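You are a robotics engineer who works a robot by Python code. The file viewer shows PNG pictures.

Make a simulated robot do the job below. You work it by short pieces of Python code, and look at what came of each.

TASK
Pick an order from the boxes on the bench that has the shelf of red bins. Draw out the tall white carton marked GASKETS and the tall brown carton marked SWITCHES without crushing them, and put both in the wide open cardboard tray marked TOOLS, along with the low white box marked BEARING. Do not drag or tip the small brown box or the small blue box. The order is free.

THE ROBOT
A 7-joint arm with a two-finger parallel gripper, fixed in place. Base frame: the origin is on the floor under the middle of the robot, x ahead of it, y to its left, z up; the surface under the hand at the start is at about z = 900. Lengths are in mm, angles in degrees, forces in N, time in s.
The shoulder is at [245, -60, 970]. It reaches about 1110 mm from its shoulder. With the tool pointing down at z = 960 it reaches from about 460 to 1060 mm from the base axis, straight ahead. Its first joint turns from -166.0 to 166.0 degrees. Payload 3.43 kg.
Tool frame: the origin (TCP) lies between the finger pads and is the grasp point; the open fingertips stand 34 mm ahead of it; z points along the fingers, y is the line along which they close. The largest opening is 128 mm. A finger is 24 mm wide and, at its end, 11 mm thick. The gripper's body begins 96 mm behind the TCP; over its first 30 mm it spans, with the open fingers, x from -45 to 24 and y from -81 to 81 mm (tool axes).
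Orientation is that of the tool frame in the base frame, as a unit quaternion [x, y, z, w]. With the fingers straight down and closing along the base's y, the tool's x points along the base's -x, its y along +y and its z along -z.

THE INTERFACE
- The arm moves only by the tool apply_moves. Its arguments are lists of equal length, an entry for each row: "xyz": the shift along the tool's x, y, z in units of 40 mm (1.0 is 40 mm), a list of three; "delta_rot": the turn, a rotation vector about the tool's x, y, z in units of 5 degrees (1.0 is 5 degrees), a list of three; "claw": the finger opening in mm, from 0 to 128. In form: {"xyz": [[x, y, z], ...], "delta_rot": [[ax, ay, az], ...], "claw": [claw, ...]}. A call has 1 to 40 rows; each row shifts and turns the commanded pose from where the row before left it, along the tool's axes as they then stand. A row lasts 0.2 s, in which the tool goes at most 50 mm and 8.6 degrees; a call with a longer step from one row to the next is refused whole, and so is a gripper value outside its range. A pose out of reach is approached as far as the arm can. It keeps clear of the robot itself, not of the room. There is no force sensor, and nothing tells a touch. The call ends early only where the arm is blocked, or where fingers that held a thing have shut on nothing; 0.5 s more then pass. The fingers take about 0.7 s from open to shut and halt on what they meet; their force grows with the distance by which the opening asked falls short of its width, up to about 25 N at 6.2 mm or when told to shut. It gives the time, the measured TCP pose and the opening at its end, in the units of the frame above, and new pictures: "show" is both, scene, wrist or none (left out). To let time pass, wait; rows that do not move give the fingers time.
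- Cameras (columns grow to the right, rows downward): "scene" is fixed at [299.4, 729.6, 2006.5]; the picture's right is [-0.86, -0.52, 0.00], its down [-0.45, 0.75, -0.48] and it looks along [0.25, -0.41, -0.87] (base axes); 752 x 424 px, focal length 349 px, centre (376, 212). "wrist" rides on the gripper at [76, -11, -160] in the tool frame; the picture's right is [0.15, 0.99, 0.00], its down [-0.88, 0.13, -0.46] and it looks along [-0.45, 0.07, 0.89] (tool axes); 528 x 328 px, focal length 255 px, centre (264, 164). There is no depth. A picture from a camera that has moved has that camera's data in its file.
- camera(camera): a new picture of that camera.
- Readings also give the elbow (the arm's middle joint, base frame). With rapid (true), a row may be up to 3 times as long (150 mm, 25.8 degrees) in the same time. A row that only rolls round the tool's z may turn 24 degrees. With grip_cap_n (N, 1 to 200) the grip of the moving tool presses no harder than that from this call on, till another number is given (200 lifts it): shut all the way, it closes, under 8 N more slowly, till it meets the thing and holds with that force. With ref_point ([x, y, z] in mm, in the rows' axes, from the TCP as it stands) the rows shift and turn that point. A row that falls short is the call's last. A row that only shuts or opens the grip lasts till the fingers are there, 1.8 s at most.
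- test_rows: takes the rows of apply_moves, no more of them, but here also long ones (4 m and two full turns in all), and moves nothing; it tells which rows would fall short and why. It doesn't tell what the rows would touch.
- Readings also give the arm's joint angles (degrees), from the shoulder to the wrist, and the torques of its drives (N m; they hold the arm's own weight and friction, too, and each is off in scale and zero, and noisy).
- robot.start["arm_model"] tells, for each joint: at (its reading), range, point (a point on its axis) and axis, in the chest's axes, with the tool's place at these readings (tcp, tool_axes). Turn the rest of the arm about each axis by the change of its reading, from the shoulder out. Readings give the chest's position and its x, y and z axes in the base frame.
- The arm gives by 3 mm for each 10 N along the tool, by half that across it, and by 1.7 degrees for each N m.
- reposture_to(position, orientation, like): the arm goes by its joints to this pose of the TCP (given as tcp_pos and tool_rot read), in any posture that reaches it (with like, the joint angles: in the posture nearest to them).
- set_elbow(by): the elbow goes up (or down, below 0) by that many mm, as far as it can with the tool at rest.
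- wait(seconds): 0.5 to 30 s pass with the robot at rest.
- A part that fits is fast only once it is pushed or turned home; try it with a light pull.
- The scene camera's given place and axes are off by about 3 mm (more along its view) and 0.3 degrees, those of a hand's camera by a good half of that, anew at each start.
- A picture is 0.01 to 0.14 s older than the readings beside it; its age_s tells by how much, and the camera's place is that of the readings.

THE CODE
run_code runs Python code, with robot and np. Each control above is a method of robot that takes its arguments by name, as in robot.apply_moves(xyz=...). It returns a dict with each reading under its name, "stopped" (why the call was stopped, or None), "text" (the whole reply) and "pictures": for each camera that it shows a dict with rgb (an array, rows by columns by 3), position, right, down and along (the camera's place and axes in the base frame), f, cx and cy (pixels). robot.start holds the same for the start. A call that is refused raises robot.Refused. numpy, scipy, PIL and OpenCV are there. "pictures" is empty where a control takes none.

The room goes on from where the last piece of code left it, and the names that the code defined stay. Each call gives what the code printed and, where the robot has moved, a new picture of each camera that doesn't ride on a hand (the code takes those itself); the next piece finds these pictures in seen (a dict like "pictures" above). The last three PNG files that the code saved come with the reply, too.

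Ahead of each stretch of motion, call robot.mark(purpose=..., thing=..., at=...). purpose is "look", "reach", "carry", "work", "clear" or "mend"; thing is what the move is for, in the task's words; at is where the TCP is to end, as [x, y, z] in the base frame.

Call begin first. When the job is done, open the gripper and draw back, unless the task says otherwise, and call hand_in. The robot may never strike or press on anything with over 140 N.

Request:
begin()

```text
The code runs in /workdir/runs/start0.
time_s: 0.0
tcp_pos: [579.8, 7.6, 1292.8]
tool_rot: [0.0, 1.0, 0.0, -0.001]
gripper_width: 127.9
joint angles: [-1.6, -13.3, 9.5, 90.5, 9.9, 102.1, 1.2]
joint torques: [0.13, -6.46, -0.12, -11.91, 0.08, 0.09, 0.05]
elbow: [178.4, -54.0, 1423.7]
chest position: [258.0, -0.5, 965.9]
chest axes: [[0.9999, 0.0001, -0.0137], [-0.0001, 1.0, 0.0], [0.0137, 0.0, 0.9999]]
at 0 s; pictures: scene
```

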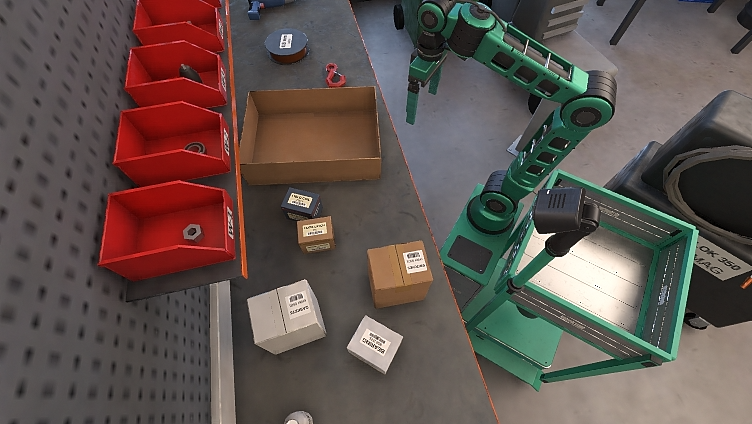

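```python
from PIL import Image
import json
print({k:v for k,v in robot.start.items() if k!='pictures'})
s=robot.camera(camera='scene'); w=robot.camera(camera='wrist')
S=s['pictures']['scene']; W=w['pictures']['wrist']
for P in (S,W): print({k:v for k,v in P.items() if k!='rgb'})
Image.fromarray(S['rgb']).crop((220,60,480,400)).resize((1040,1360),Image.LANCZOS).save('s.png')
Image.fromarray(W['rgb']).resize((1056,656),Image.LANCZOS).save('w.png')
```

```text
{'stopped': None, 'text': 'time_s: 0.0\ntcp_pos: [579.8, 7.6, 1292.8]\ntool_rot: [0.0, 1.0, 0.0, -0.001]\ngripper_width: 127.9\njoint angles: [-1.6, -13.3, 9.5, 90.5, 9.9, 102.1, 1.2]\njoint torques: [0.13, -6.46, -0.12, -11.91, 0.08, 0.09, 0.05]\nelbow: [178.4, -54.0, 1423.7]\nchest position: [258.0, -0.5, 965.9]\nchest axes: [[0.9999, 0.0001, -0.0137], [-0.0001, 1.0, 0.0], [0.0137, 0.0, 0.9999]]', 'time_s': 0.0, 'tcp_pos': [579.8, 7.6, 1292.8], 'tool_rot': [0.0, 1.0, 0.0, -0.001], 'gripper_width': 127.9, 'joint angles': [-1.6, -13.3, 9.5, 90.5, 9.9, 102.1, 1.2], 'joint torques': [0.13, -6.46, -0.12, -11.91, 0.08, 0.09, 0.05], 'elbow': [178.4, -54.0, 1423.7], 'chest position': [258.0, -0.5, 965.9], 'chest axes': [[0.9999, 0.0001, -0.0137], [-0.0001, 1.0, 0.0], [0.0137, 0.0, 0.9999]], 'arm_model': {'at': [-1.61, -13.32, 9.49, 90.49, 9.92, 102.09, 1.17], 'range': [[-164.0, 164.0], [-84.0, 118.0], [-147.0, 147.0], [2.0, 147.0], [-84.0, 84.0], [-115.0, 115.0], [-172.0, 172.0]], 'point': [[-11.2, -60.0, -146.5], [-13.3, -60.0, 3.5], [-46.6, -60.9, 136.1], [-84.9, -55.0, 455.5], [208.6, 5.8, 569.4], [292.4, 7.5, 589.7], [294.2, 7.6, 519.8]], 'axis': [[0.0137, 0.0, -0.9999], [-0.0281, 0.9996, -0.0004], [-0.2435, -0.0065, 0.9699], [-0.1876, 0.9814, -0.0406], [0.2354, 0.0048, -0.9719], [-0.0204, 0.9998, 0.0], [0.0266, 0.0006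, -0.9996]], 'slides': [False, False, False, False, False, False, False], 'tcp': [299.1, 7.7, 338.8], 'tool_axes': [[-0.9996, -0.0001, -0.0266], [-0.0001, 1.0, 0.0006], [0.0266, 0.0006, -0.9996]]}}
{'position': array([ 299.4,  729.6, 2006.5]), 'right': array([-0.8559, -0.5171,  0.    ]), 'down': array([-0.4523,  0.7487, -0.4846]), 'along': array([ 0.2506, -0.4148, -0.8747]), 'f': 349.4, 'cx': 376.0, 'cy': 212.0, 'age_s': 0.033}
{'position': array([ 501.9,   -2.9, 1453.1]), 'right': array([-0.1472,  0.9891,  0.0021]), 'down': array([0.8803, 0.13  , 0.4562]), 'along': array([ 0.4509,  0.0689, -0.8899]), 'f': 255.3, 'cx': 264.0, 'cy': 164.0, 'age_s': 0.039}
at 0 s; pictures: s.png, w.png
```

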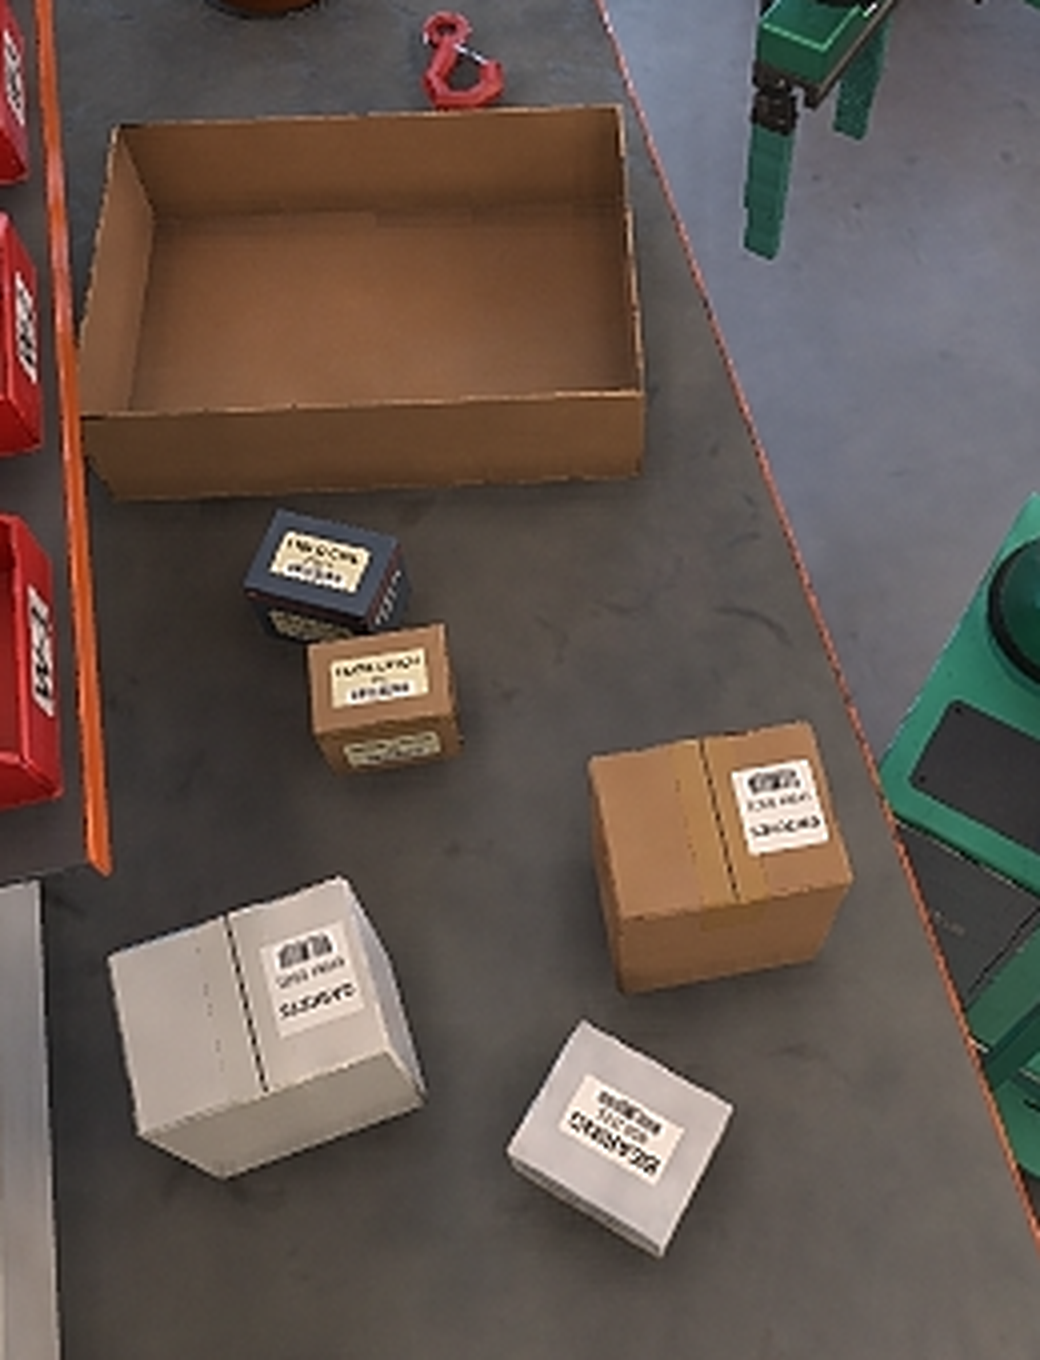

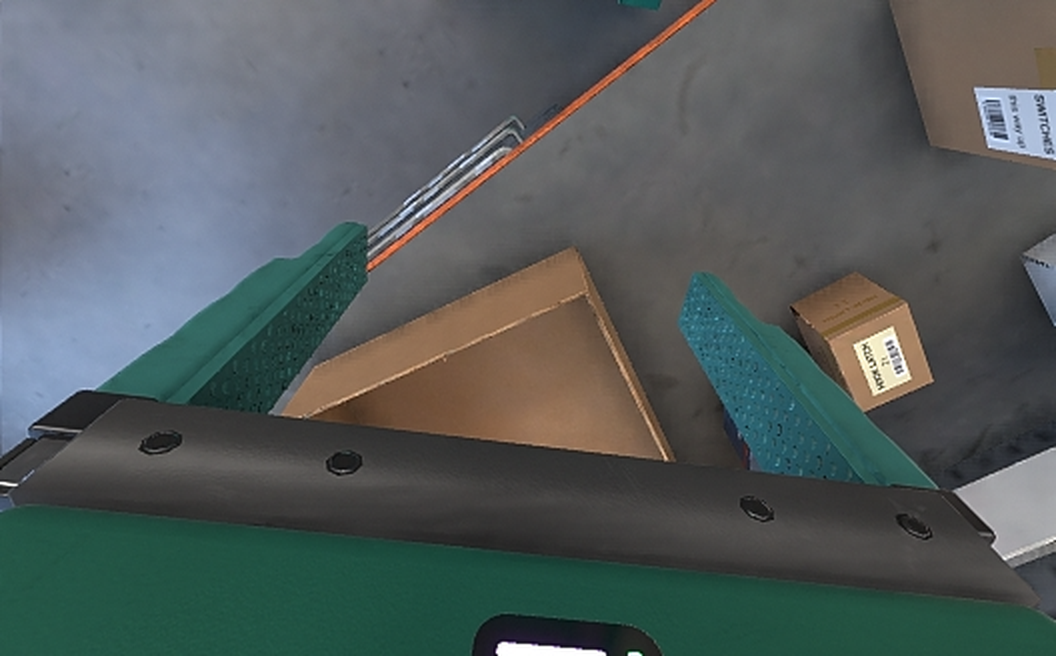

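```python
from PIL import ImageDraw
from scipy.spatial.transform import Rotation as Rot
def avg(cam,n=6):
    ps=[robot.camera(camera=cam)['pictures'][cam] for i in range(n)]
    P=dict(ps[0]); P['rgb']=np.mean([p['rgb'] for p in ps],0).astype(np.uint8); return P
S0=avg('scene'); W0=avg('wrist')
def ray(P,u,v):
    d=P['along']+P['right']*(u-P['cx'])/P['f']+P['down']*(v-P['cy'])/P['f']; return d/np.linalg.norm(d)
def onz(P,u,v,z):
    d=ray(P,u,v); return P['position']+d*(z-P['position'][2])/d[2]
def proj(P,X):
    d=np.asarray(X,float)-P['position']; a=d@P['along']
    return np.stack([P['cx']+P['f']*(d@P['right'])/a,P['cy']+P['f']*(d@P['down'])/a],-1)
def tri(obs):
    A=np.zeros((3,3));b=np.zeros(3)
    for P,u,v in obs:
        d=ray(P,u,v);M=np.eye(3)-np.outer(d,d);A+=M;b+=M@P['position']
    X=np.linalg.solve(A,b); return X,[np.round(proj(P,X)-[u,v],1) for P,u,v in obs]
def zoom(P,box,k,name,lines=(),grid=10,gain=1.0):
    x0,y0,x1,y1=box
    im=Image.fromarray(np.clip(P['rgb']*gain,0,255).astype(np.uint8)).crop(box).resize(((x1-x0)*k,(y1-y0)*k),Image.BICUBIC); d=ImageDraw.Draw(im)
    if grid:
        for x in range((x0//grid+1)*grid,x1,grid):
            d.line([((x-x0)*k,0),((x-x0)*k,8)],fill='yellow'); d.text(((x-x0)*k+2,8),str(x),fill='yellow')
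            for y in range((y0//grid+1)*grid,y1,grid): d.ellipse([(x-x0)*k-1,(y-y0)*k-1,(x-x0)*k+1,(y-y0)*k+1],fill='cyan')
        for y in range((y0//grid+1)*grid,y1,grid):
            d.line([(0,(y-y0)*k),(8,(y-y0)*k)],fill='yellow'); d.text((10,(y-y0)*k-5),str(y),fill='yellow')
    for a,b in lines:
        pa=(proj(P,a)-[x0,y0])*k; pb=(proj(P,b)-[x0,y0])*k
        d.line([tuple(pa),tuple(pb)],fill='lime')
    im.save(name)
zoom(S0,(240,270,340,365),11,'a.png'); zoom(S0,(335,230,445,385),8,'b.png'); zoom(S0,(230,75,395,260),7,'c.png')
```

```text
at 0 s; pictures: a.png, b.png, c.png
```

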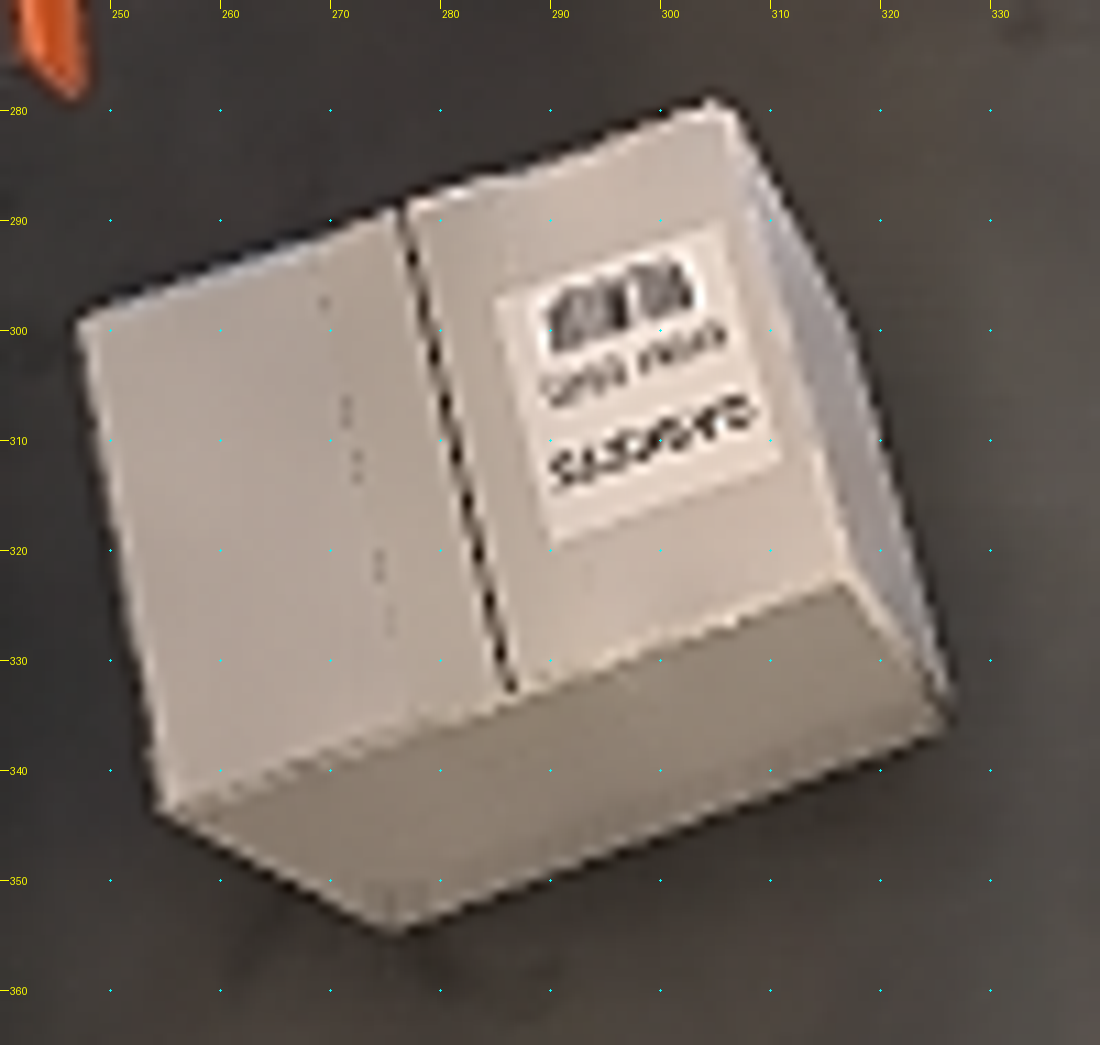

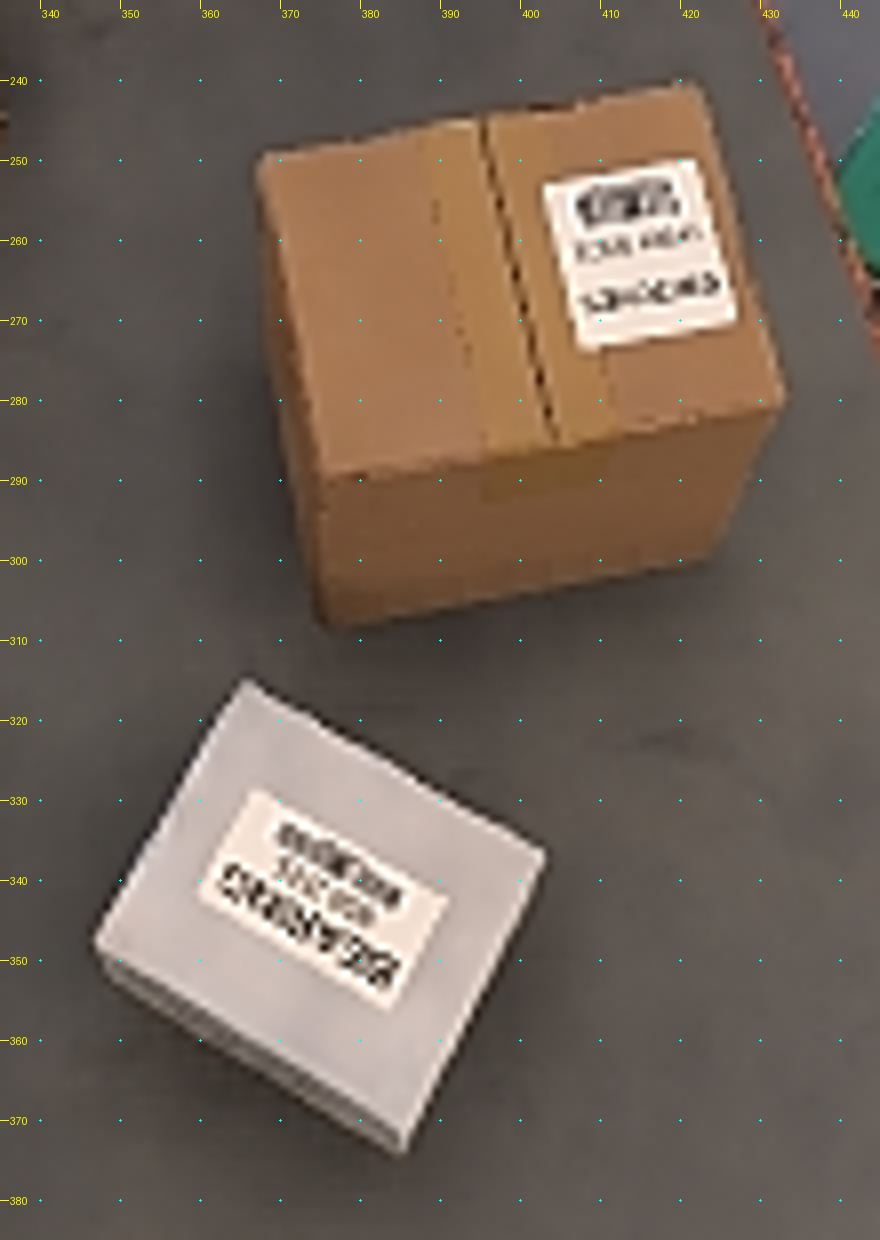

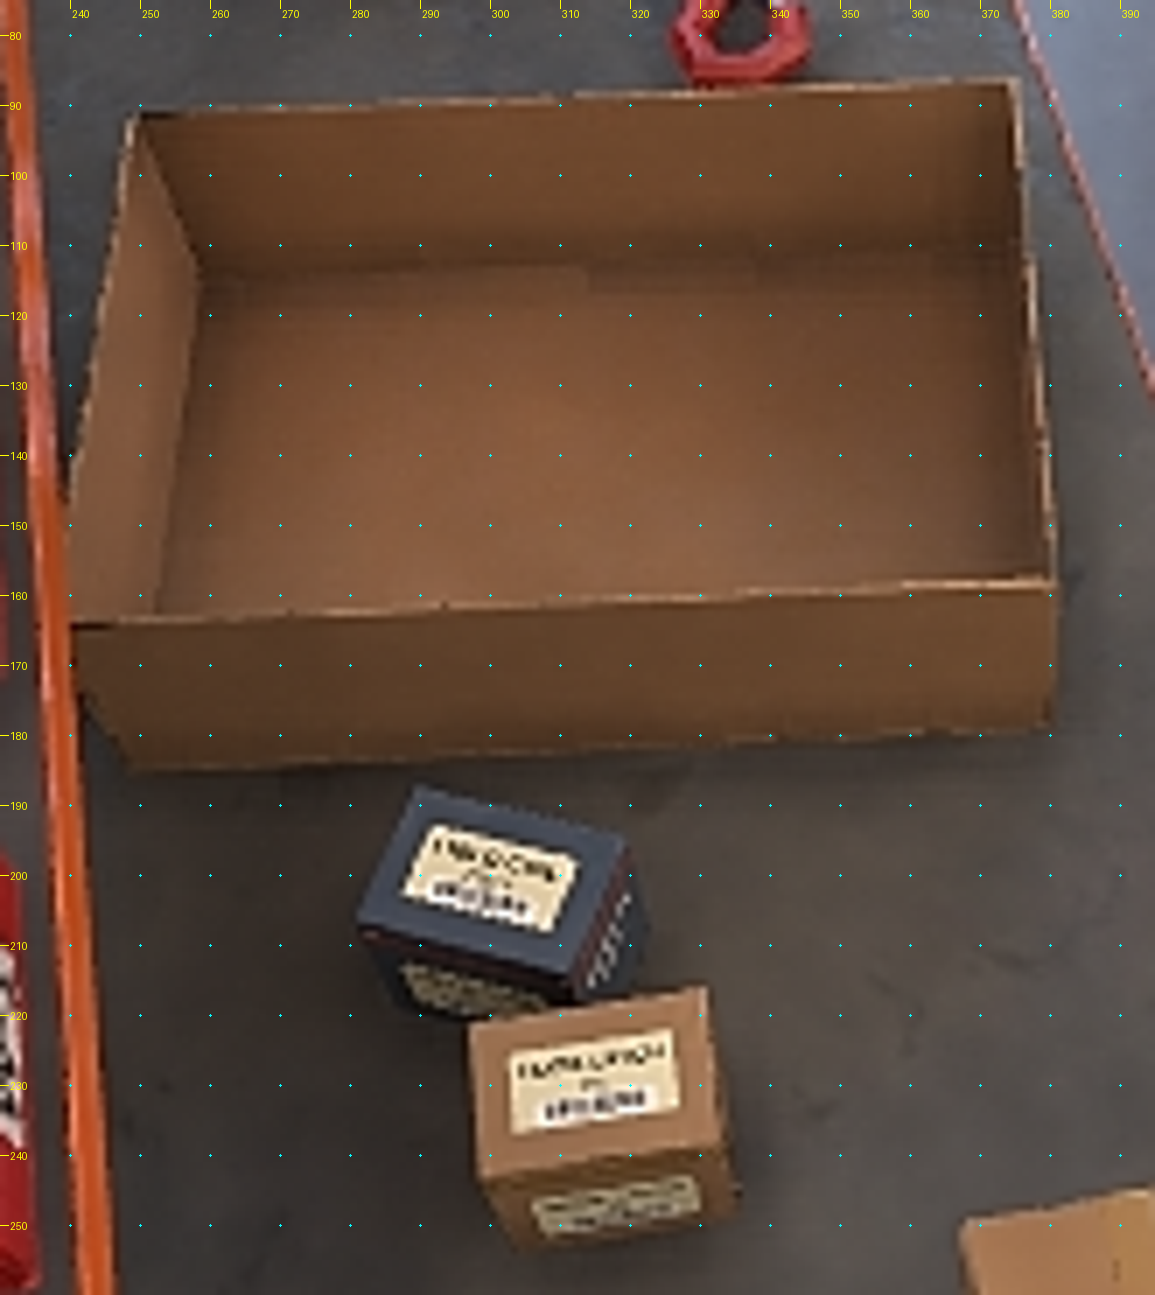

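```python
zoom(W0,(380,0,528,220),6,'a.png'); zoom(W0,(125,105,350,240),6,'b.png'); zoom(S0,(80,0,280,320),4,'c.png',grid=20)
```

```text
at 0 s; pictures: a.png, b.png, c.png
```

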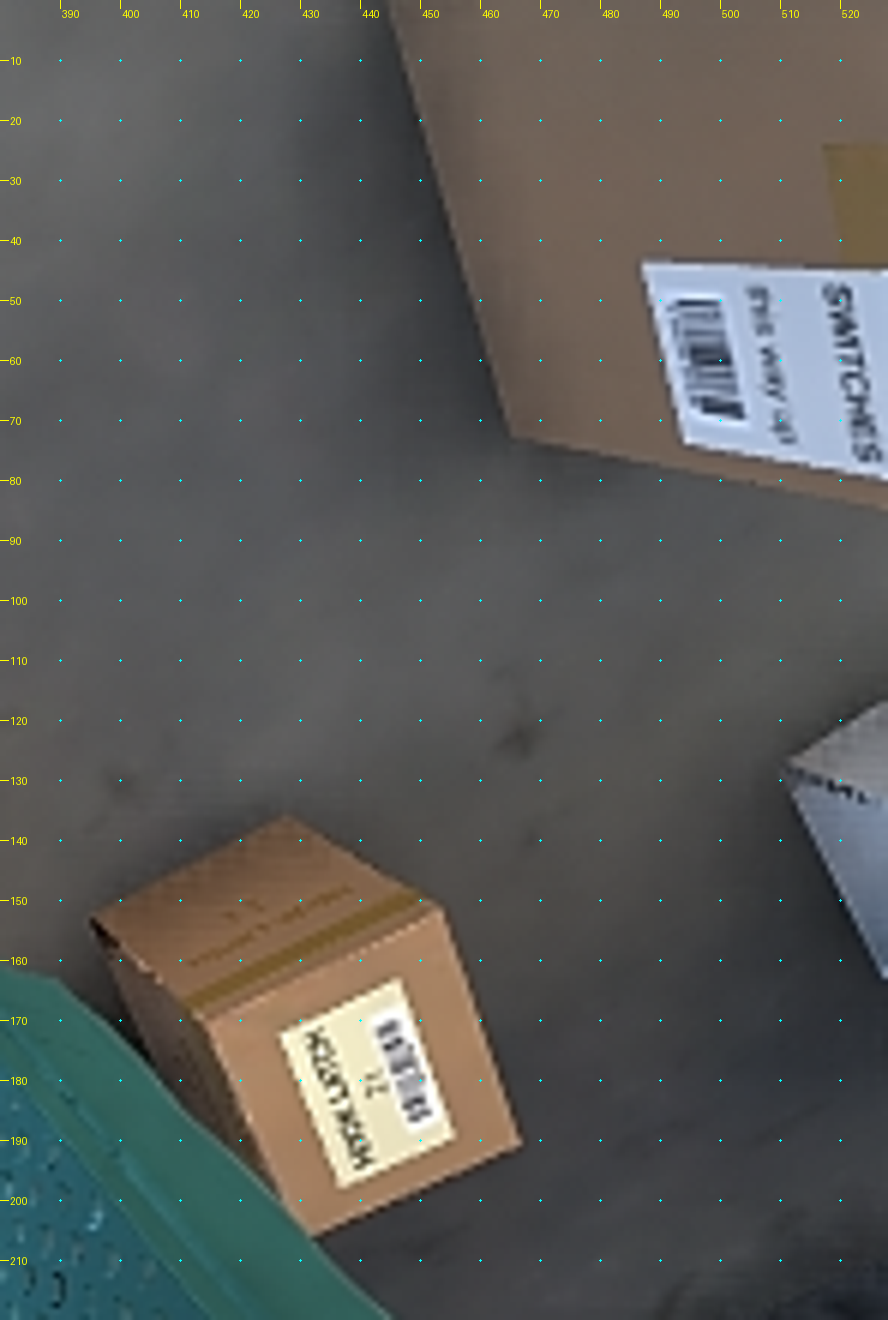

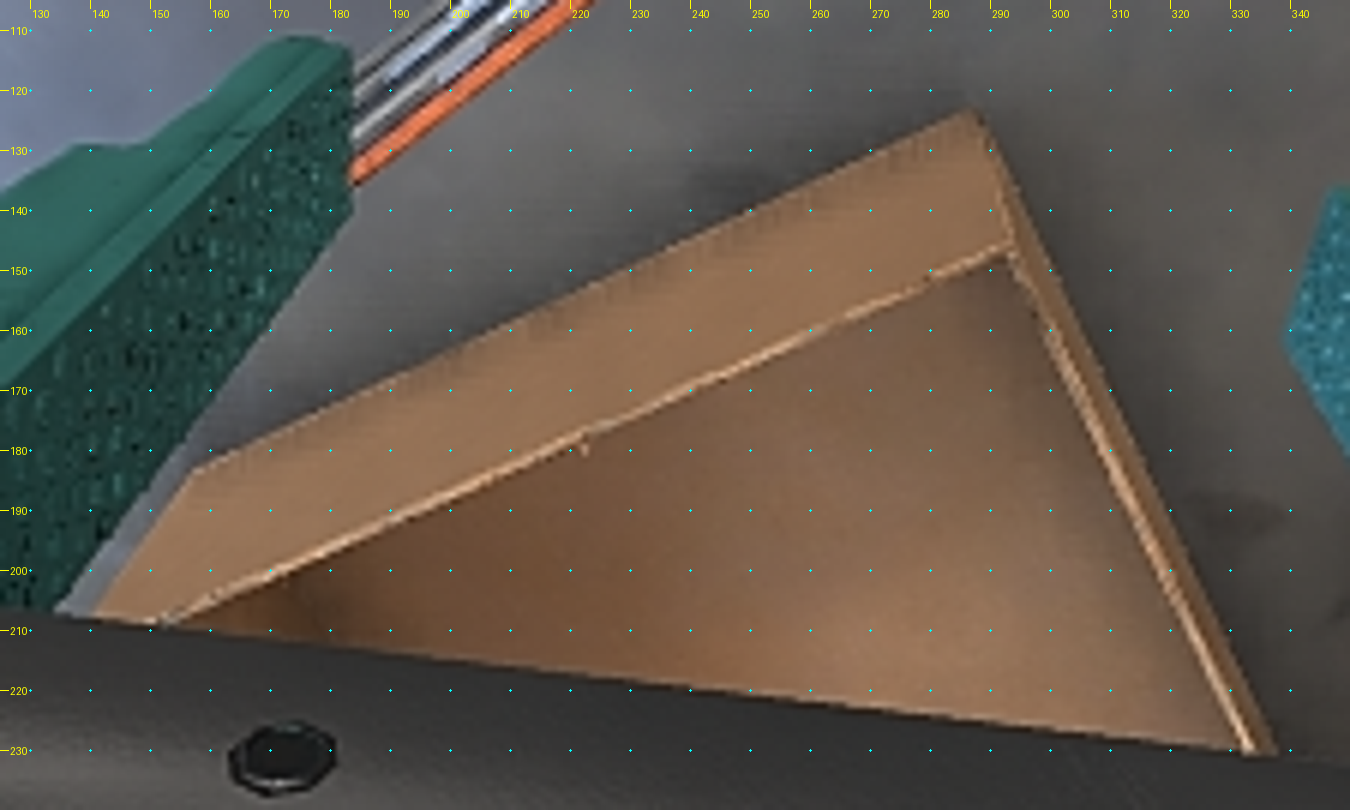

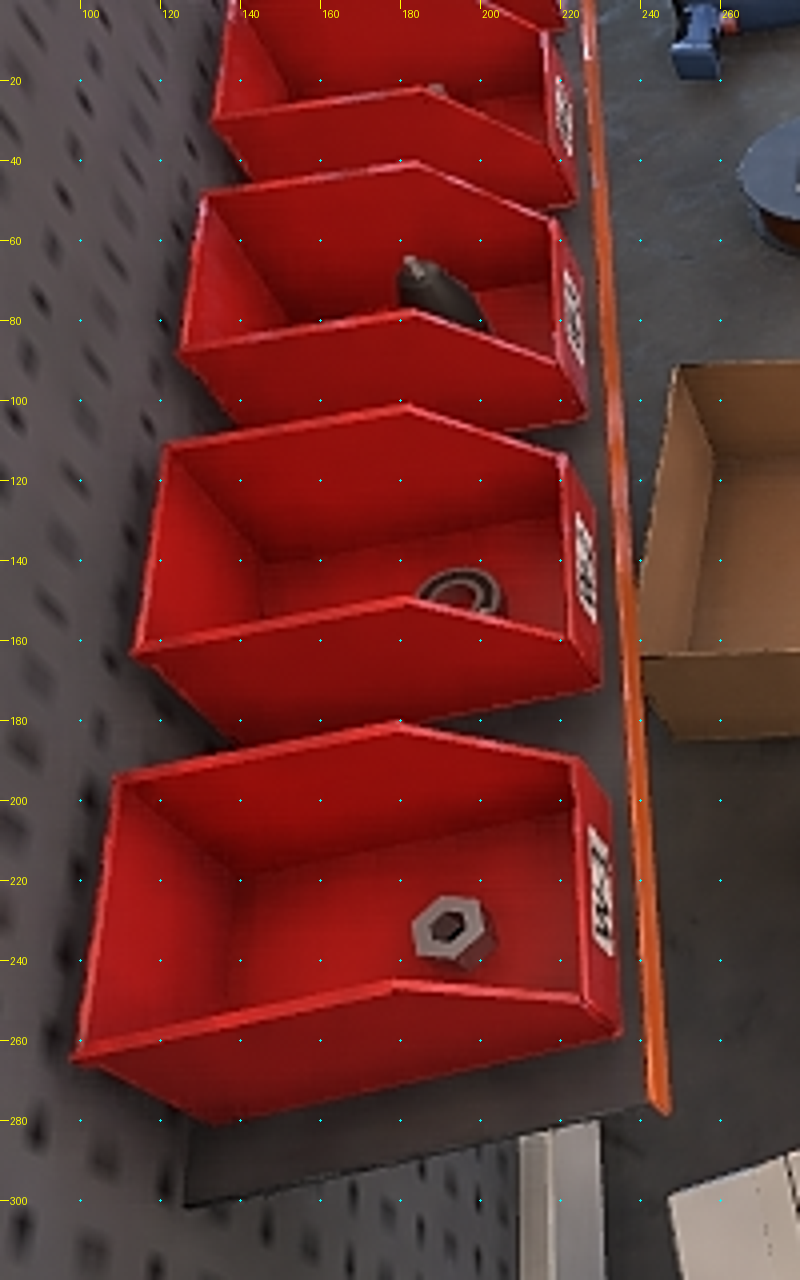

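```python
np.set_printoptions(precision=1,suppress=True)
for n,(a,b) in {'tray bot':((380,179),(287,123)),'tray top':((380.8,158.3),(293.8,145.5)),'sb top1':((331,216),(414,169.5)),'sb top2':((332.5,238),(453.7,151)),'sb top3':((298.7,243.2),(466.8,190.5)),'sb bot':((335.5,248),(428,135.7)),'gask bot':((317,299),(510.5,127.5)),'sw bot':((368.5,272),(465,72.5))}.items():
    print(n,tri([(S0,*a),(W0,*b)]))
from scipy.optimize import least_squares
def corners(p,z0):
    cx,cy,a,L,Wd,H=p; u=np.array([np.cos(np.radians(a)),np.sin(np.radians(a)),0]); v=np.array([-u[1],u[0],0])
    return {(i,j,k):np.array([cx,cy,z0+H*k])+u*i*L/2+v*j*Wd/2 for i in(-1,1) for j in(-1,1) for k in(0,1)}
def edges(p,z0):
    c=corners(p,z0); return [(c[a],c[b]) for a in c for b in c if a<b and sum(x!=y for x,y in zip(a,b))==1]
def fit(obs,p0,z0):
    r=least_squares(lambda p:np.concatenate([proj(P,corners(p,z0)[k])-uv for P,k,uv in obs]),p0); return r.x,np.abs(r.fun).max()
# u: picture left, v: picture down
oG=[(S0,(1,-1,1),(246.8,299)),(S0,(-1,-1,1),(306,278.8)),(S0,(-1,1,1),(316.8,322.5)),(S0,(1,1,1),(254.2,343.8)),(S0,(1,1,0),(275.5,355)),(S0,(-1,1,0),(326.8,335.5)),(S0,(-1,-1,0),(317,299))]
oS=[(S0,(1,-1,1),(367,249.3)),(S0,(-1,-1,1),(422.3,240)),(S0,(-1,1,1),(433.5,280)),(S0,(1,1,1),(375,290)),(S0,(1,1,0),(375,309)),(S0,(-1,1,0),(424,299.7))]
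oB=[(S0,(1,-1,1),(365.5,314.8)),(S0,(-1,-1,1),(403.5,336.6)),(S0,(-1,1,1),(385.5,371.3)),(S0,(1,1,1),(346.6,348)),(S0,(1,1,0),(348.5,352.7)),(S0,(-1,1,0),(385.2,375))]
oT=[(S0,(1,-1,1),(248.7,91)),(S0,(-1,-1,1),(375.3,86)),(S0,(-1,1,1),(380.8,158.3)),(S0,(1,1,0),(248.5,185.3)),(S0,(-1,1,0),(380,179)),(S0,(1,-1,0),(258,113.5))]
for z0 in (895,900,905):
  for n,o in dict(G=oG,S=oS,B=oB,T=oT).items(): print(z0,n,fit(o,[600,400,30,100,100,100],z0))
```

```text
tray bot (array([674. ,  75.7, 902.9]), [array([0.6, 0.4]), array([-0.2,  1.2])])
tray top (array([ 672.4,   76.9, 1033. ]), [array([0.4, 0.3]), array([-0.2,  1.1])])
sb top1 (array([705.6, 339.3, 993.5]), [array([0.7, 0.5]), array([-0.3,  1.4])])
sb top2 (array([655.9, 401.6, 991.9]), [array([1. , 0.6]), array([-0.4,  1.8])])
sb top3 (array([737.3, 472.4, 993.7]), [array([0.7, 0.5]), array([-0.3,  1.2])])
sb bot (array([656.2, 399.4, 906.7]), [array([0.9, 0.6]), array([-0.3,  1.6])])
gask bot (array([609. , 573.7, 907.2]), [array([0.6, 0.4]), array([-0.3,  1. ])])
sw bot (array([515.4, 413.5, 907.6]), [array([1. , 0.4]), array([-0.4,  1.8])])
895 G (array([619.2, 671.8,  50.6, 158.7, 119.1, 202.2]), np.float64(0.4590234121028516))
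895 S (array([419.7, 405.8,  41.6, 159.3, 118.9, 203.5]), np.float64(0.2993870418220581))
895 B (array([380.3, 600.2,   1.9, 121.9, 102.4,  96.6]), np.float64(0.5648214683240553))
895 T (array([990.2,  60.3,  34.4, 503.6, 366.9, 125.9]), np.float64(0.44483725510278305))
900 G (array([617.8, 672.1,  50.6, 158. , 118.6, 201.3]), np.float64(0.4590233843076703))
900 S (array([419.2, 407.3,  41.6, 158.6, 118.4, 202.6]), np.float64(0.2993870345052869))
900 B (array([379.9, 600.8,   1.9, 121.4, 101.9,  96.2]), np.float64(0.5648213525003598))
900 T (array([987.1,  63.3,  34.4, 501.4, 365.2, 125.3]), np.float64(0.4448372441816275))
905 G (array([616.3, 672.3,  50.6, 157.3, 118. , 200.4]), np.float64(0.4590234151610275))
905 S (array([418.6, 408.7,  41.6, 157.9, 117.8, 201.7]), np.float64(0.2993870546392827))
905 B (array([379.6, 601.4,   1.9, 120.8, 101.5,  95.7]), np.float64(0.564821531696964))
905 T (array([983.9,  66.4,  34.4, 499.1, 363.6, 124.8]), np.float64(0.44483726390132006))
at 0 s; pictures: none, as the robot has not moved
```

```python
Z0=900
G=fit(oG,[600,400,30,100,100,100],Z0)[0];Sw=fit(oS,[600,400,30,100,100,100],Z0)[0];B=fit(oB,[600,400,30,100,100,100],Z0)[0];T=fit(oT,[600,400,30,100,100,100],Z0)[0]
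e1=onz(S0,375.5,77,900);e2=onz(S0,498,423,900);print(e1,e2)
bd=(e2-e1)/np.linalg.norm(e2-e1); bn=np.array([bd[1],-bd[0],0]); print(bd*100,bn*100,np.degrees(np.arctan2(bn[1],bn[0])))
def bc(X): return np.array([X@bn,X@bd,X[2]])
print('front',bc(e1))
print('rail',bc(onz(S0,230,283,900)),bc(onz(S0,235,420,900)))
for z in (950,980,1000): print('rail top',bc(onz(S0,218,283,z)),bc(onz(S0,210,284,z)))
for z in range(1200,1500,40): print(z,bc(onz(S0,247,278,z)),bc(onz(S0,228,0,z)),bc(onz(S0,126,301,z)))
for n,p in dict(G=G,S=Sw,B=B,T=T).items():
    print(n,[ (k,bc(c)) for k,c in corners(p,Z0).items() if k[2]])
    print(n,[ (k,c) for k,c in corners(p,Z0).items() if k[2]])
zoom(S0,(400,0,752,424),3,'a.png',grid=20)
zoom(S0,(100,240,340,424),5,'b.png',grid=20)
```

```text
[ 986.  -402.5  900. ] [ -5.2 593.8 900. ]
[-70.5  70.9   0. ] [70.9 70.5  0. ] 44.85431636101591
front [ 415.1 -980.7  900. ]
rail [1105.7 -145.6  900. ] [1107.9  248.4  900. ]
rail top [1124.8 -134.   950. ] [1149.  -136.6  950. ]
rail top [1113.5 -121.5  980. ] [1137.  -124.1  980. ]
rail top [1105.9 -113.2 1000. ] [1129.  -115.7 1000. ]
1200 [ 963.  -26. 1200.] [  964.  -1203.5  1200. ] [1238.3  -36.5 1200. ]
1240 [ 951.3   -9.5 1240. ] [  952.2 -1128.6  1240. ] [1213.   -19.6 1240. ]
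1280 [ 939.6    6.9 1280. ] [  940.4 -1053.7  1280. ] [1187.6   -2.6 1280. ]
1320 [ 927.9   23.4 1320. ] [ 928.7 -978.9 1320. ] [1162.2   14.4 1320. ]
1360 [ 916.1   39.9 1360. ] [ 916.9 -904.  1360. ] [1136.8   31.4 1360. ]
1400 [ 904.4   56.3 1400. ] [ 905.2 -829.1 1400. ] [1111.5   48.4 1400. ]
1440 [ 892.7   72.8 1440. ] [ 893.4 -754.3 1440. ] [1086.1   65.4 1440. ]
1480 [ 881.    89.3 1480. ] [ 881.6 -679.4 1480. ] [1060.7   82.4 1480. ]
G [((-1, -1, 1), array([ 839.2,  -26.1, 1101.3])), ((-1, 1, 1), array([ 827.4,   91.8, 1101.3])), ((1, -1, 1), array([ 996.5,  -10.4, 1101.3])), ((1, 1, 1), array([ 984.7,  107.6, 1101.3]))]
G [((-1, -1, 1), array([ 613.4,  573.4, 1101.3])), ((-1, 1, 1), array([ 521.8,  648.7, 1101.3])), ((1, -1, 1), array([ 713.7,  695.4, 1101.3])), ((1, 1, 1), array([ 622.2,  770.7, 1101.3]))]
S [((-1, -1, 1), array([ 501.8,  -61.5, 1102.6])), ((-1, 1, 1), array([ 508.6,   56.7, 1102.6])), ((1, -1, 1), array([ 660.2,  -70.6, 1102.6])), ((1, 1, 1), array([ 666.9,   47.6, 1102.6]))]
S [((-1, -1, 1), array([ 399.1,  310.4, 1102.6])), ((-1, 1, 1), array([ 320.6,  398.9, 1102.6])), ((1, -1, 1), array([ 517.8,  415.6, 1102.6])), ((1, 1, 1), array([ 439.2,  504.1, 1102.6]))]
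B [((-1, -1, 1), array([613.9, 162. , 996.2])), ((-1, 1, 1), array([683.4, 236.6, 996.2])), ((1, -1, 1), array([702.7,  79.3, 996.2])), ((1, 1, 1), array([772.2, 153.8, 996.2]))]
B [((-1, -1, 1), array([320.9, 547.9, 996.2])), ((-1, 1, 1), array([317.6, 649.8, 996.2])), ((1, -1, 1), array([442.2, 551.8, 996.2])), ((1, 1, 1), array([438.9, 653.7, 996.2]))]
T [((-1, -1, 1), array([ 464.8, -785.6, 1025.3])), ((-1, 1, 1), array([ 530.9, -426.3, 1025.3])), ((1, -1, 1), array([ 958. , -876.2, 1025.3])), ((1, 1, 1), array([1024. , -517. , 1025.3]))]
T [((-1, -1, 1), array([ 883.6, -229. , 1025.3])), ((-1, 1, 1), array([ 677. ,   72.2, 1025.3])), ((1, -1, 1), array([1297.1,   54.5, 1025.3])), ((1, 1, 1), array([1090.5,  355.7, 1025.3]))]
at 0 s; pictures: a.png, b.png
```

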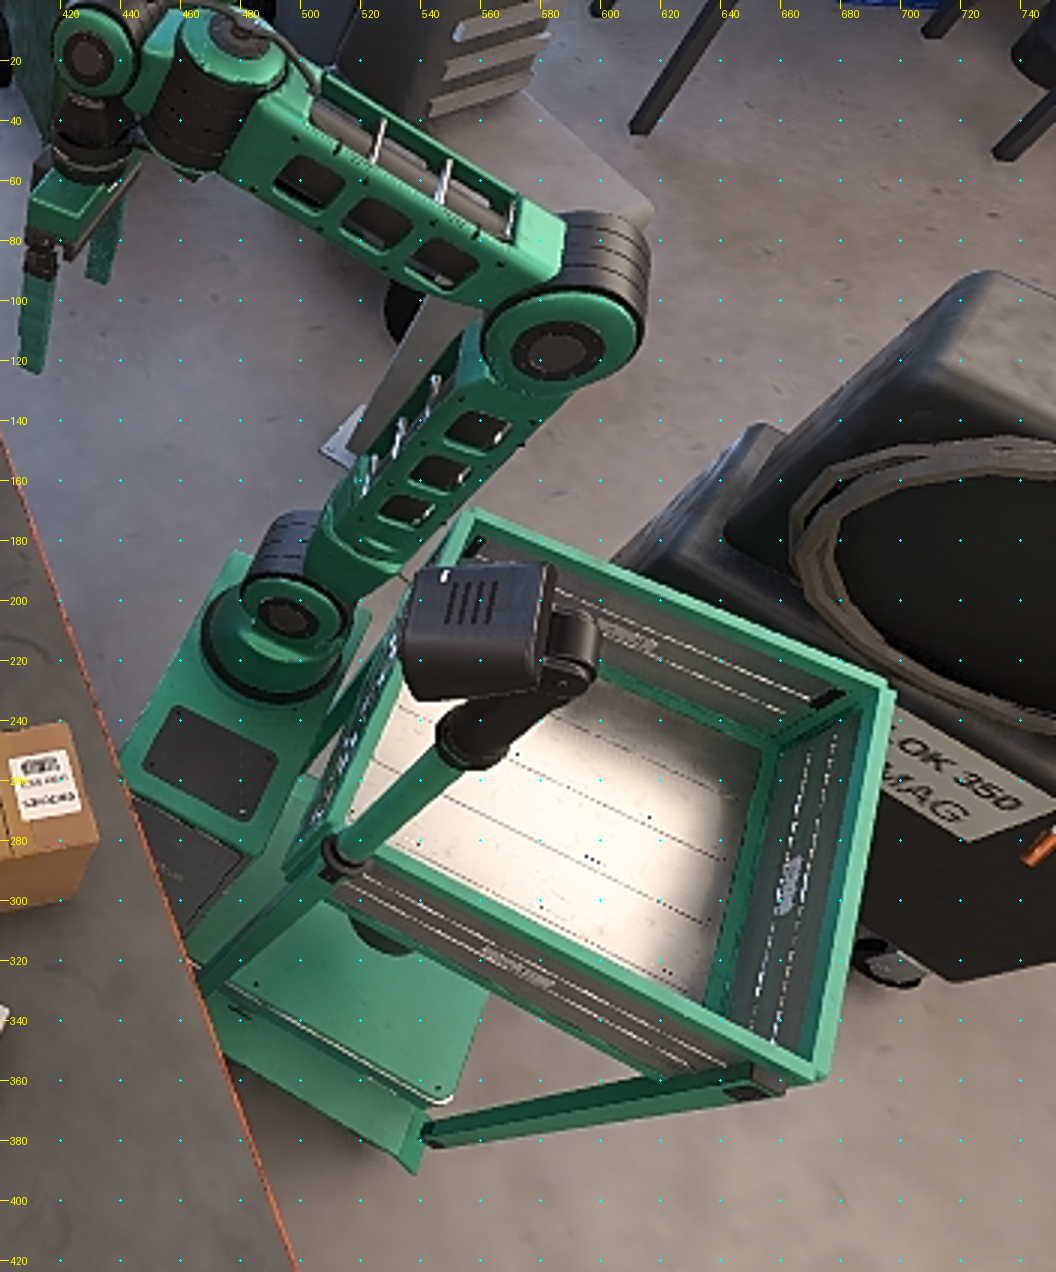

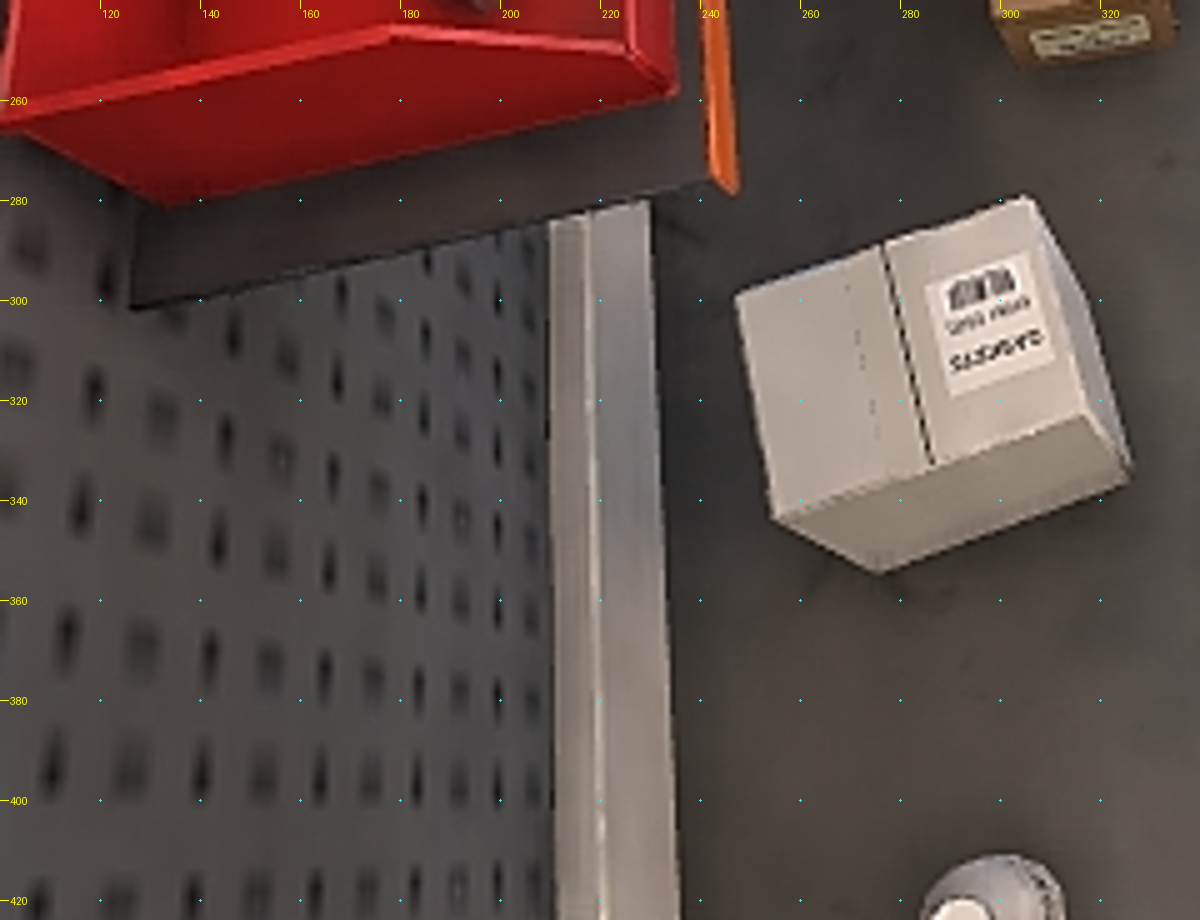

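```python
from scipy.interpolate import CubicSpline, PchipInterpolator
Rdown=Rot.from_quat([0,1,0,0])
def ori(yaw,tilt=0): return Rot.from_euler('z',yaw,degrees=True)*Rot.from_euler('y',-tilt,degrees=True)*Rdown
cmd=dict(p=np.array(robot.start['tcp_pos']),R=Rot.from_quat(robot.start['tool_rot']),yaw=0.,tilt=0.,claw=128.)
def plan(wps,vmax=42,acc=12,rad=60,vend=None,rotmax=7.0):
    """wps rows: x,y,z,yaw,tilt,claw ; corners rounded, eased speed"""
    pts=np.array([[*cmd['p'],cmd['yaw'],cmd['tilt'],cmd['claw']]]+[list(w) for w in wps],float)
    rads=rad if hasattr(rad,'__len__') else [rad]*len(pts)
    dense=[pts[0]]
    for i in range(1,len(pts)-1):
        a,b,c=pts[i-1:i+2]; la=np.linalg.norm(b[:3]-a[:3]); lc=np.linalg.norm(c[:3]-b[:3])
        fa=min(rads[i-1]/la,0.85 if i==1 else 0.5); fc=min(rads[i-1]/lc,0.85 if i==len(pts)-2 else 0.5)
        s=b+(a-b)*fa; e=b+(c-b)*fc
        dense+=[(1-t)**2*s+2*t*(1-t)*b+t*t*e for t in np.linspace(0,1,20)]
    dense.append(pts[-1]); dense=np.array(dense); d=np.diff(dense,axis=0)
    ds=np.maximum(np.linalg.norm(d[:,:3],axis=1),np.linalg.norm(d[:,3:5],axis=1)*vmax/rotmax)+1e-9
    s=np.r_[0,np.cumsum(ds)]; L=s[-1]; dec=vend or acc
    for n in range(1,200):
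        k=np.arange(n); v=np.minimum(np.minimum((k+0.7)*acc,(n-k-0.3)*dec),vmax)
        if v.sum()>=L: break
    ss=np.cumsum(v*L/v.sum())
    Q=np.stack([np.interp(ss,s,dense[:,j]) for j in range(6)],1)
    p=cmd['p'];R=cmd['R'];rows=dict(xyz=[],delta_rot=[],claw=[])
    for q in Q:
        R2=ori(q[3],q[4]); rows['xyz'].append((R.inv().apply(q[:3]-p)/40).tolist()); rows['delta_rot'].append(((R.inv()*R2).as_rotvec(degrees=True)/5).tolist()); rows['claw'].append(float(np.clip(q[5],0,128))); p=q[:3];R=R2
    return rows,Q
def go(wps,cap=None,**k):
    global last
    rows,Q=plan(wps,**k)
    last=robot.apply_moves(**rows,**({'grip_cap_n':cap} if cap else {}))
    q=Q[-1]; cmd.update(p=q[:3].copy(),R=ori(q[3],q[4]),yaw=q[3],tilt=q[4],claw=q[5])
    print(len(Q),'rows',last['stopped']);print(last['text'])
    print('err',np.array(last['tcp_pos'])-cmd['p'],(cmd['R'].inv()*Rot.from_quat(last['tool_rot'])).as_rotvec(degrees=True))
def test(wps,**k):
    rows,Q=plan(wps,**k); print(len(Q),robot.test_rows(**rows)['text'])
def tray(u,v):
    a=np.radians(T[2]); return np.array([T[0]+u*np.cos(a)-v*np.sin(a),T[1]+u*np.sin(a)+v*np.cos(a)])
print(ori(40,30).as_matrix()*100,tray(-130,-85),tray(10,85),tray(-160,75))
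test([[419,408,1185,41.6,0,128]])
def testlong(wps):
    p=cmd['p'];R=cmd['R'];rows=dict(xyz=[],delta_rot=[],claw=[])
    for q in np.array(wps,float):
        R2=ori(q[3],q[4]); rows['xyz'].append((R.inv().apply(q[:3]-p)/40).tolist()); rows['delta_rot'].append(((R.inv()*R2).as_rotvec(degrees=True)/5).tolist()); rows['claw'].append(128); p=q[:3];R=R2
    print(robot.test_rows(**rows)['text'])
testlong([[419,408,1185,41.6,0],[419,408,1060,41.6,0],[419,408,1230,41.6,0],[*tray(-130,-85),1230,34.4,0],[*tray(-130,-85),1065,34.4,0],[*tray(-130,-85),1185,34.4,0],[560,600,1180,50.6,35],[618,672,1060,50.6,35],[520,500,1230,50,35],[*tray(10,85),1230,34.4,35],[*tray(10,85),1065,34.4,35],[*tray(-60,85),1185,34.4,35],[380,600,1100,2,0],[380,600,960,2,0],[380,600,1130,2,0],[*tray(-160,75),1130,34,0],[*tray(-160,75),965,34,0]])
```

```text
[[-66.3 -64.3  38.3]
 [-55.7  76.6  32.1]
 [-50.   -0.  -86.6]] [927.9 -80.3] [947.2 139.1] [812.7  34.7]
14 every row is in reach
Traceback (most recent call last):
  File "code6", line 46, in <module>
    testlong([[419,408,1185,41.6,0],[419,408,1060,41.6,0],[419,408,1230,41.6,0],[*tray(-130,-85),1230,34.4,0],[*tray(-130,-85),1065,34.4,0],[*tray(-130,-85),1185,34.4,0],[560,600,1180,50.6,35],[618,672,1060,50.6,35],[520,500,1230,50,35],[*tray(10,85),1230,34.4,35],[*tray(10,85),1065,34.4,35],[*tray(-60,85),1185,34.4,35],[380,600,1100,2,0],[380,600,960,2,0],[380,600,1130,2,0],[*tray(-160,75),1130,34,0],[*tray(-160,75),965,34,0]])
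    ~~~~~~~~^^^^^^^^^^^^^^^^^^^^^^^^^^^^^^^^^^^^^^^^^^^^^^^^^^^^^^^^^^^^^^^^^^^^^^^^^^^^^^^^^^^^^^^^^^^^^^^^^^^^^^^^^^^^^^^^^^^^^^^^^^^^^^^^^^^^^^^^^^^^^^^^^^^^^^^^^^^^^^^^^^^^^^^^^^^^^^^^^^^^^^^^^^^^^^^^^^^^^^^^^^^^^^^^^^^^^^^^^^^^^^^^^^^^^^^^^^^^^^^^^^^^^^^^^^^^^^^^^^^^^^^^^^^^^^^^^^^^^^^^^^^^^^^^^^^^^^^^^^^^^^^^^^^^^^^^^^^^^^^^^^^^^^^^^^^^^^^^^^^^^^^^^^^^^^^^^^^^^^^^^^^^^^^^^^^^^^^^^^^^^^^^^^^^^^^^^^^^^^^^^^^^^^^^^^^^^^^^^^^^
  File "code6", line 45, in testlong
    print(robot.test_rows(**rows)['text'])
          ~~~~~~~~~~~~~~~^^^^^^^^
Refused: row 13 goes too far
at 0 s; pictures: scene
```

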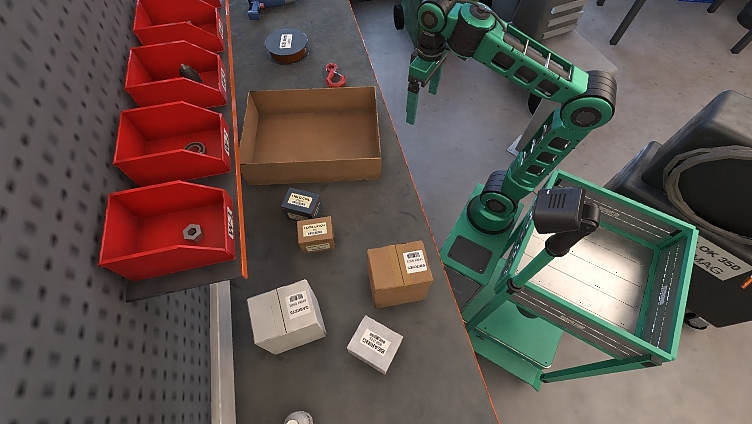

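```python
testlong([[419,408,1185,41.6,0],[419,408,1060,41.6,0],[419,408,1230,41.6,0],[*tray(-130,-85),1230,34.4,0],[*tray(-130,-85),1065,34.4,0],[*tray(-130,-85),1185,34.4,0],[560,600,1180,50.6,35],[618,672,1060,50.6,35],[520,500,1230,50,35],[*tray(10,85),1230,34.4,35],[*tray(10,85),1065,34.4,35]])
testlong([[*tray(-60,85),1185,34.4,35],[380,600,1100,2,0],[380,600,960,2,0],[380,600,1130,2,0],[*tray(-160,75),1130,34,0],[*tray(-160,75),965,34,0]])
for i in range(4): print(robot.camera(camera='wrist')['text'])
```

```text
every row is in reach
every row is in reach
taken
taken
taken
taken
at 0 s; pictures: scene
```

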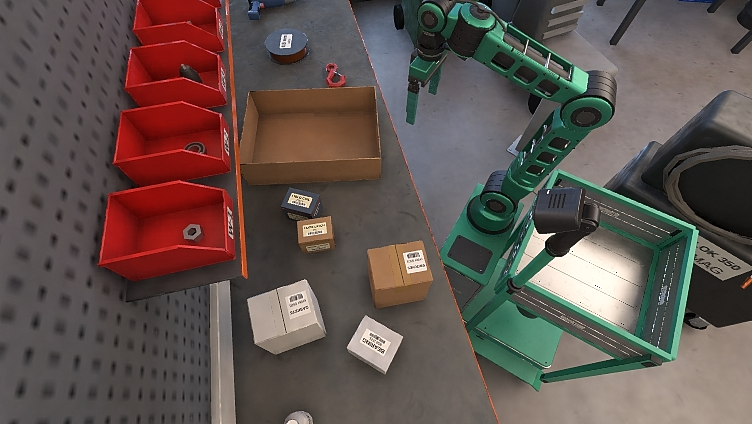

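```python
robot.mark(purpose='reach',thing='tall brown carton marked SWITCHES',at=[419,408,1060])
go([[425,393,1250,41.6,0,128],[419,408,1180,41.6,0,128]],rad=120)
W1=avg('wrist'); S1=avg('scene'); r1=last
zoom(W1,(0,0,528,328),3,'a.png',lines=edges(Sw,Z0)+edges(B,Z0)+edges(G,Z0),grid=20)
zoom(W1,(0,0,528,328),3,'b.png',grid=20)
```

```text
15 rows None
time_s: 4.4
tcp_pos: [417.1, 409.4, 1181.4]
tool_rot: [-0.353, 0.936, 0.0, 0.0]
gripper_width: 127.9
joint angles: [-84.4, 8.2, -22.0, 84.8, -40.2, 86.4, 61.4]
joint torques: [0.2, -18.67, -0.51, -12.18, 0.09, 0.15, 0.1]
elbow: [269.9, 39.6, 1414.0]
joints allow a turn about the tool's z of: [210.0, -270.0]
chest position: [258.0, -0.4, 965.9]
chest axes: [[0.9999, 0.0001, -0.0136], [-0.0001, 1.0, -0.0001], [0.0136, 0.0001, 0.9999]]
err [-1.9  1.4  1.4] [0.  0.  0.3]
at 4 s; pictures: scene, a.png, b.png
```

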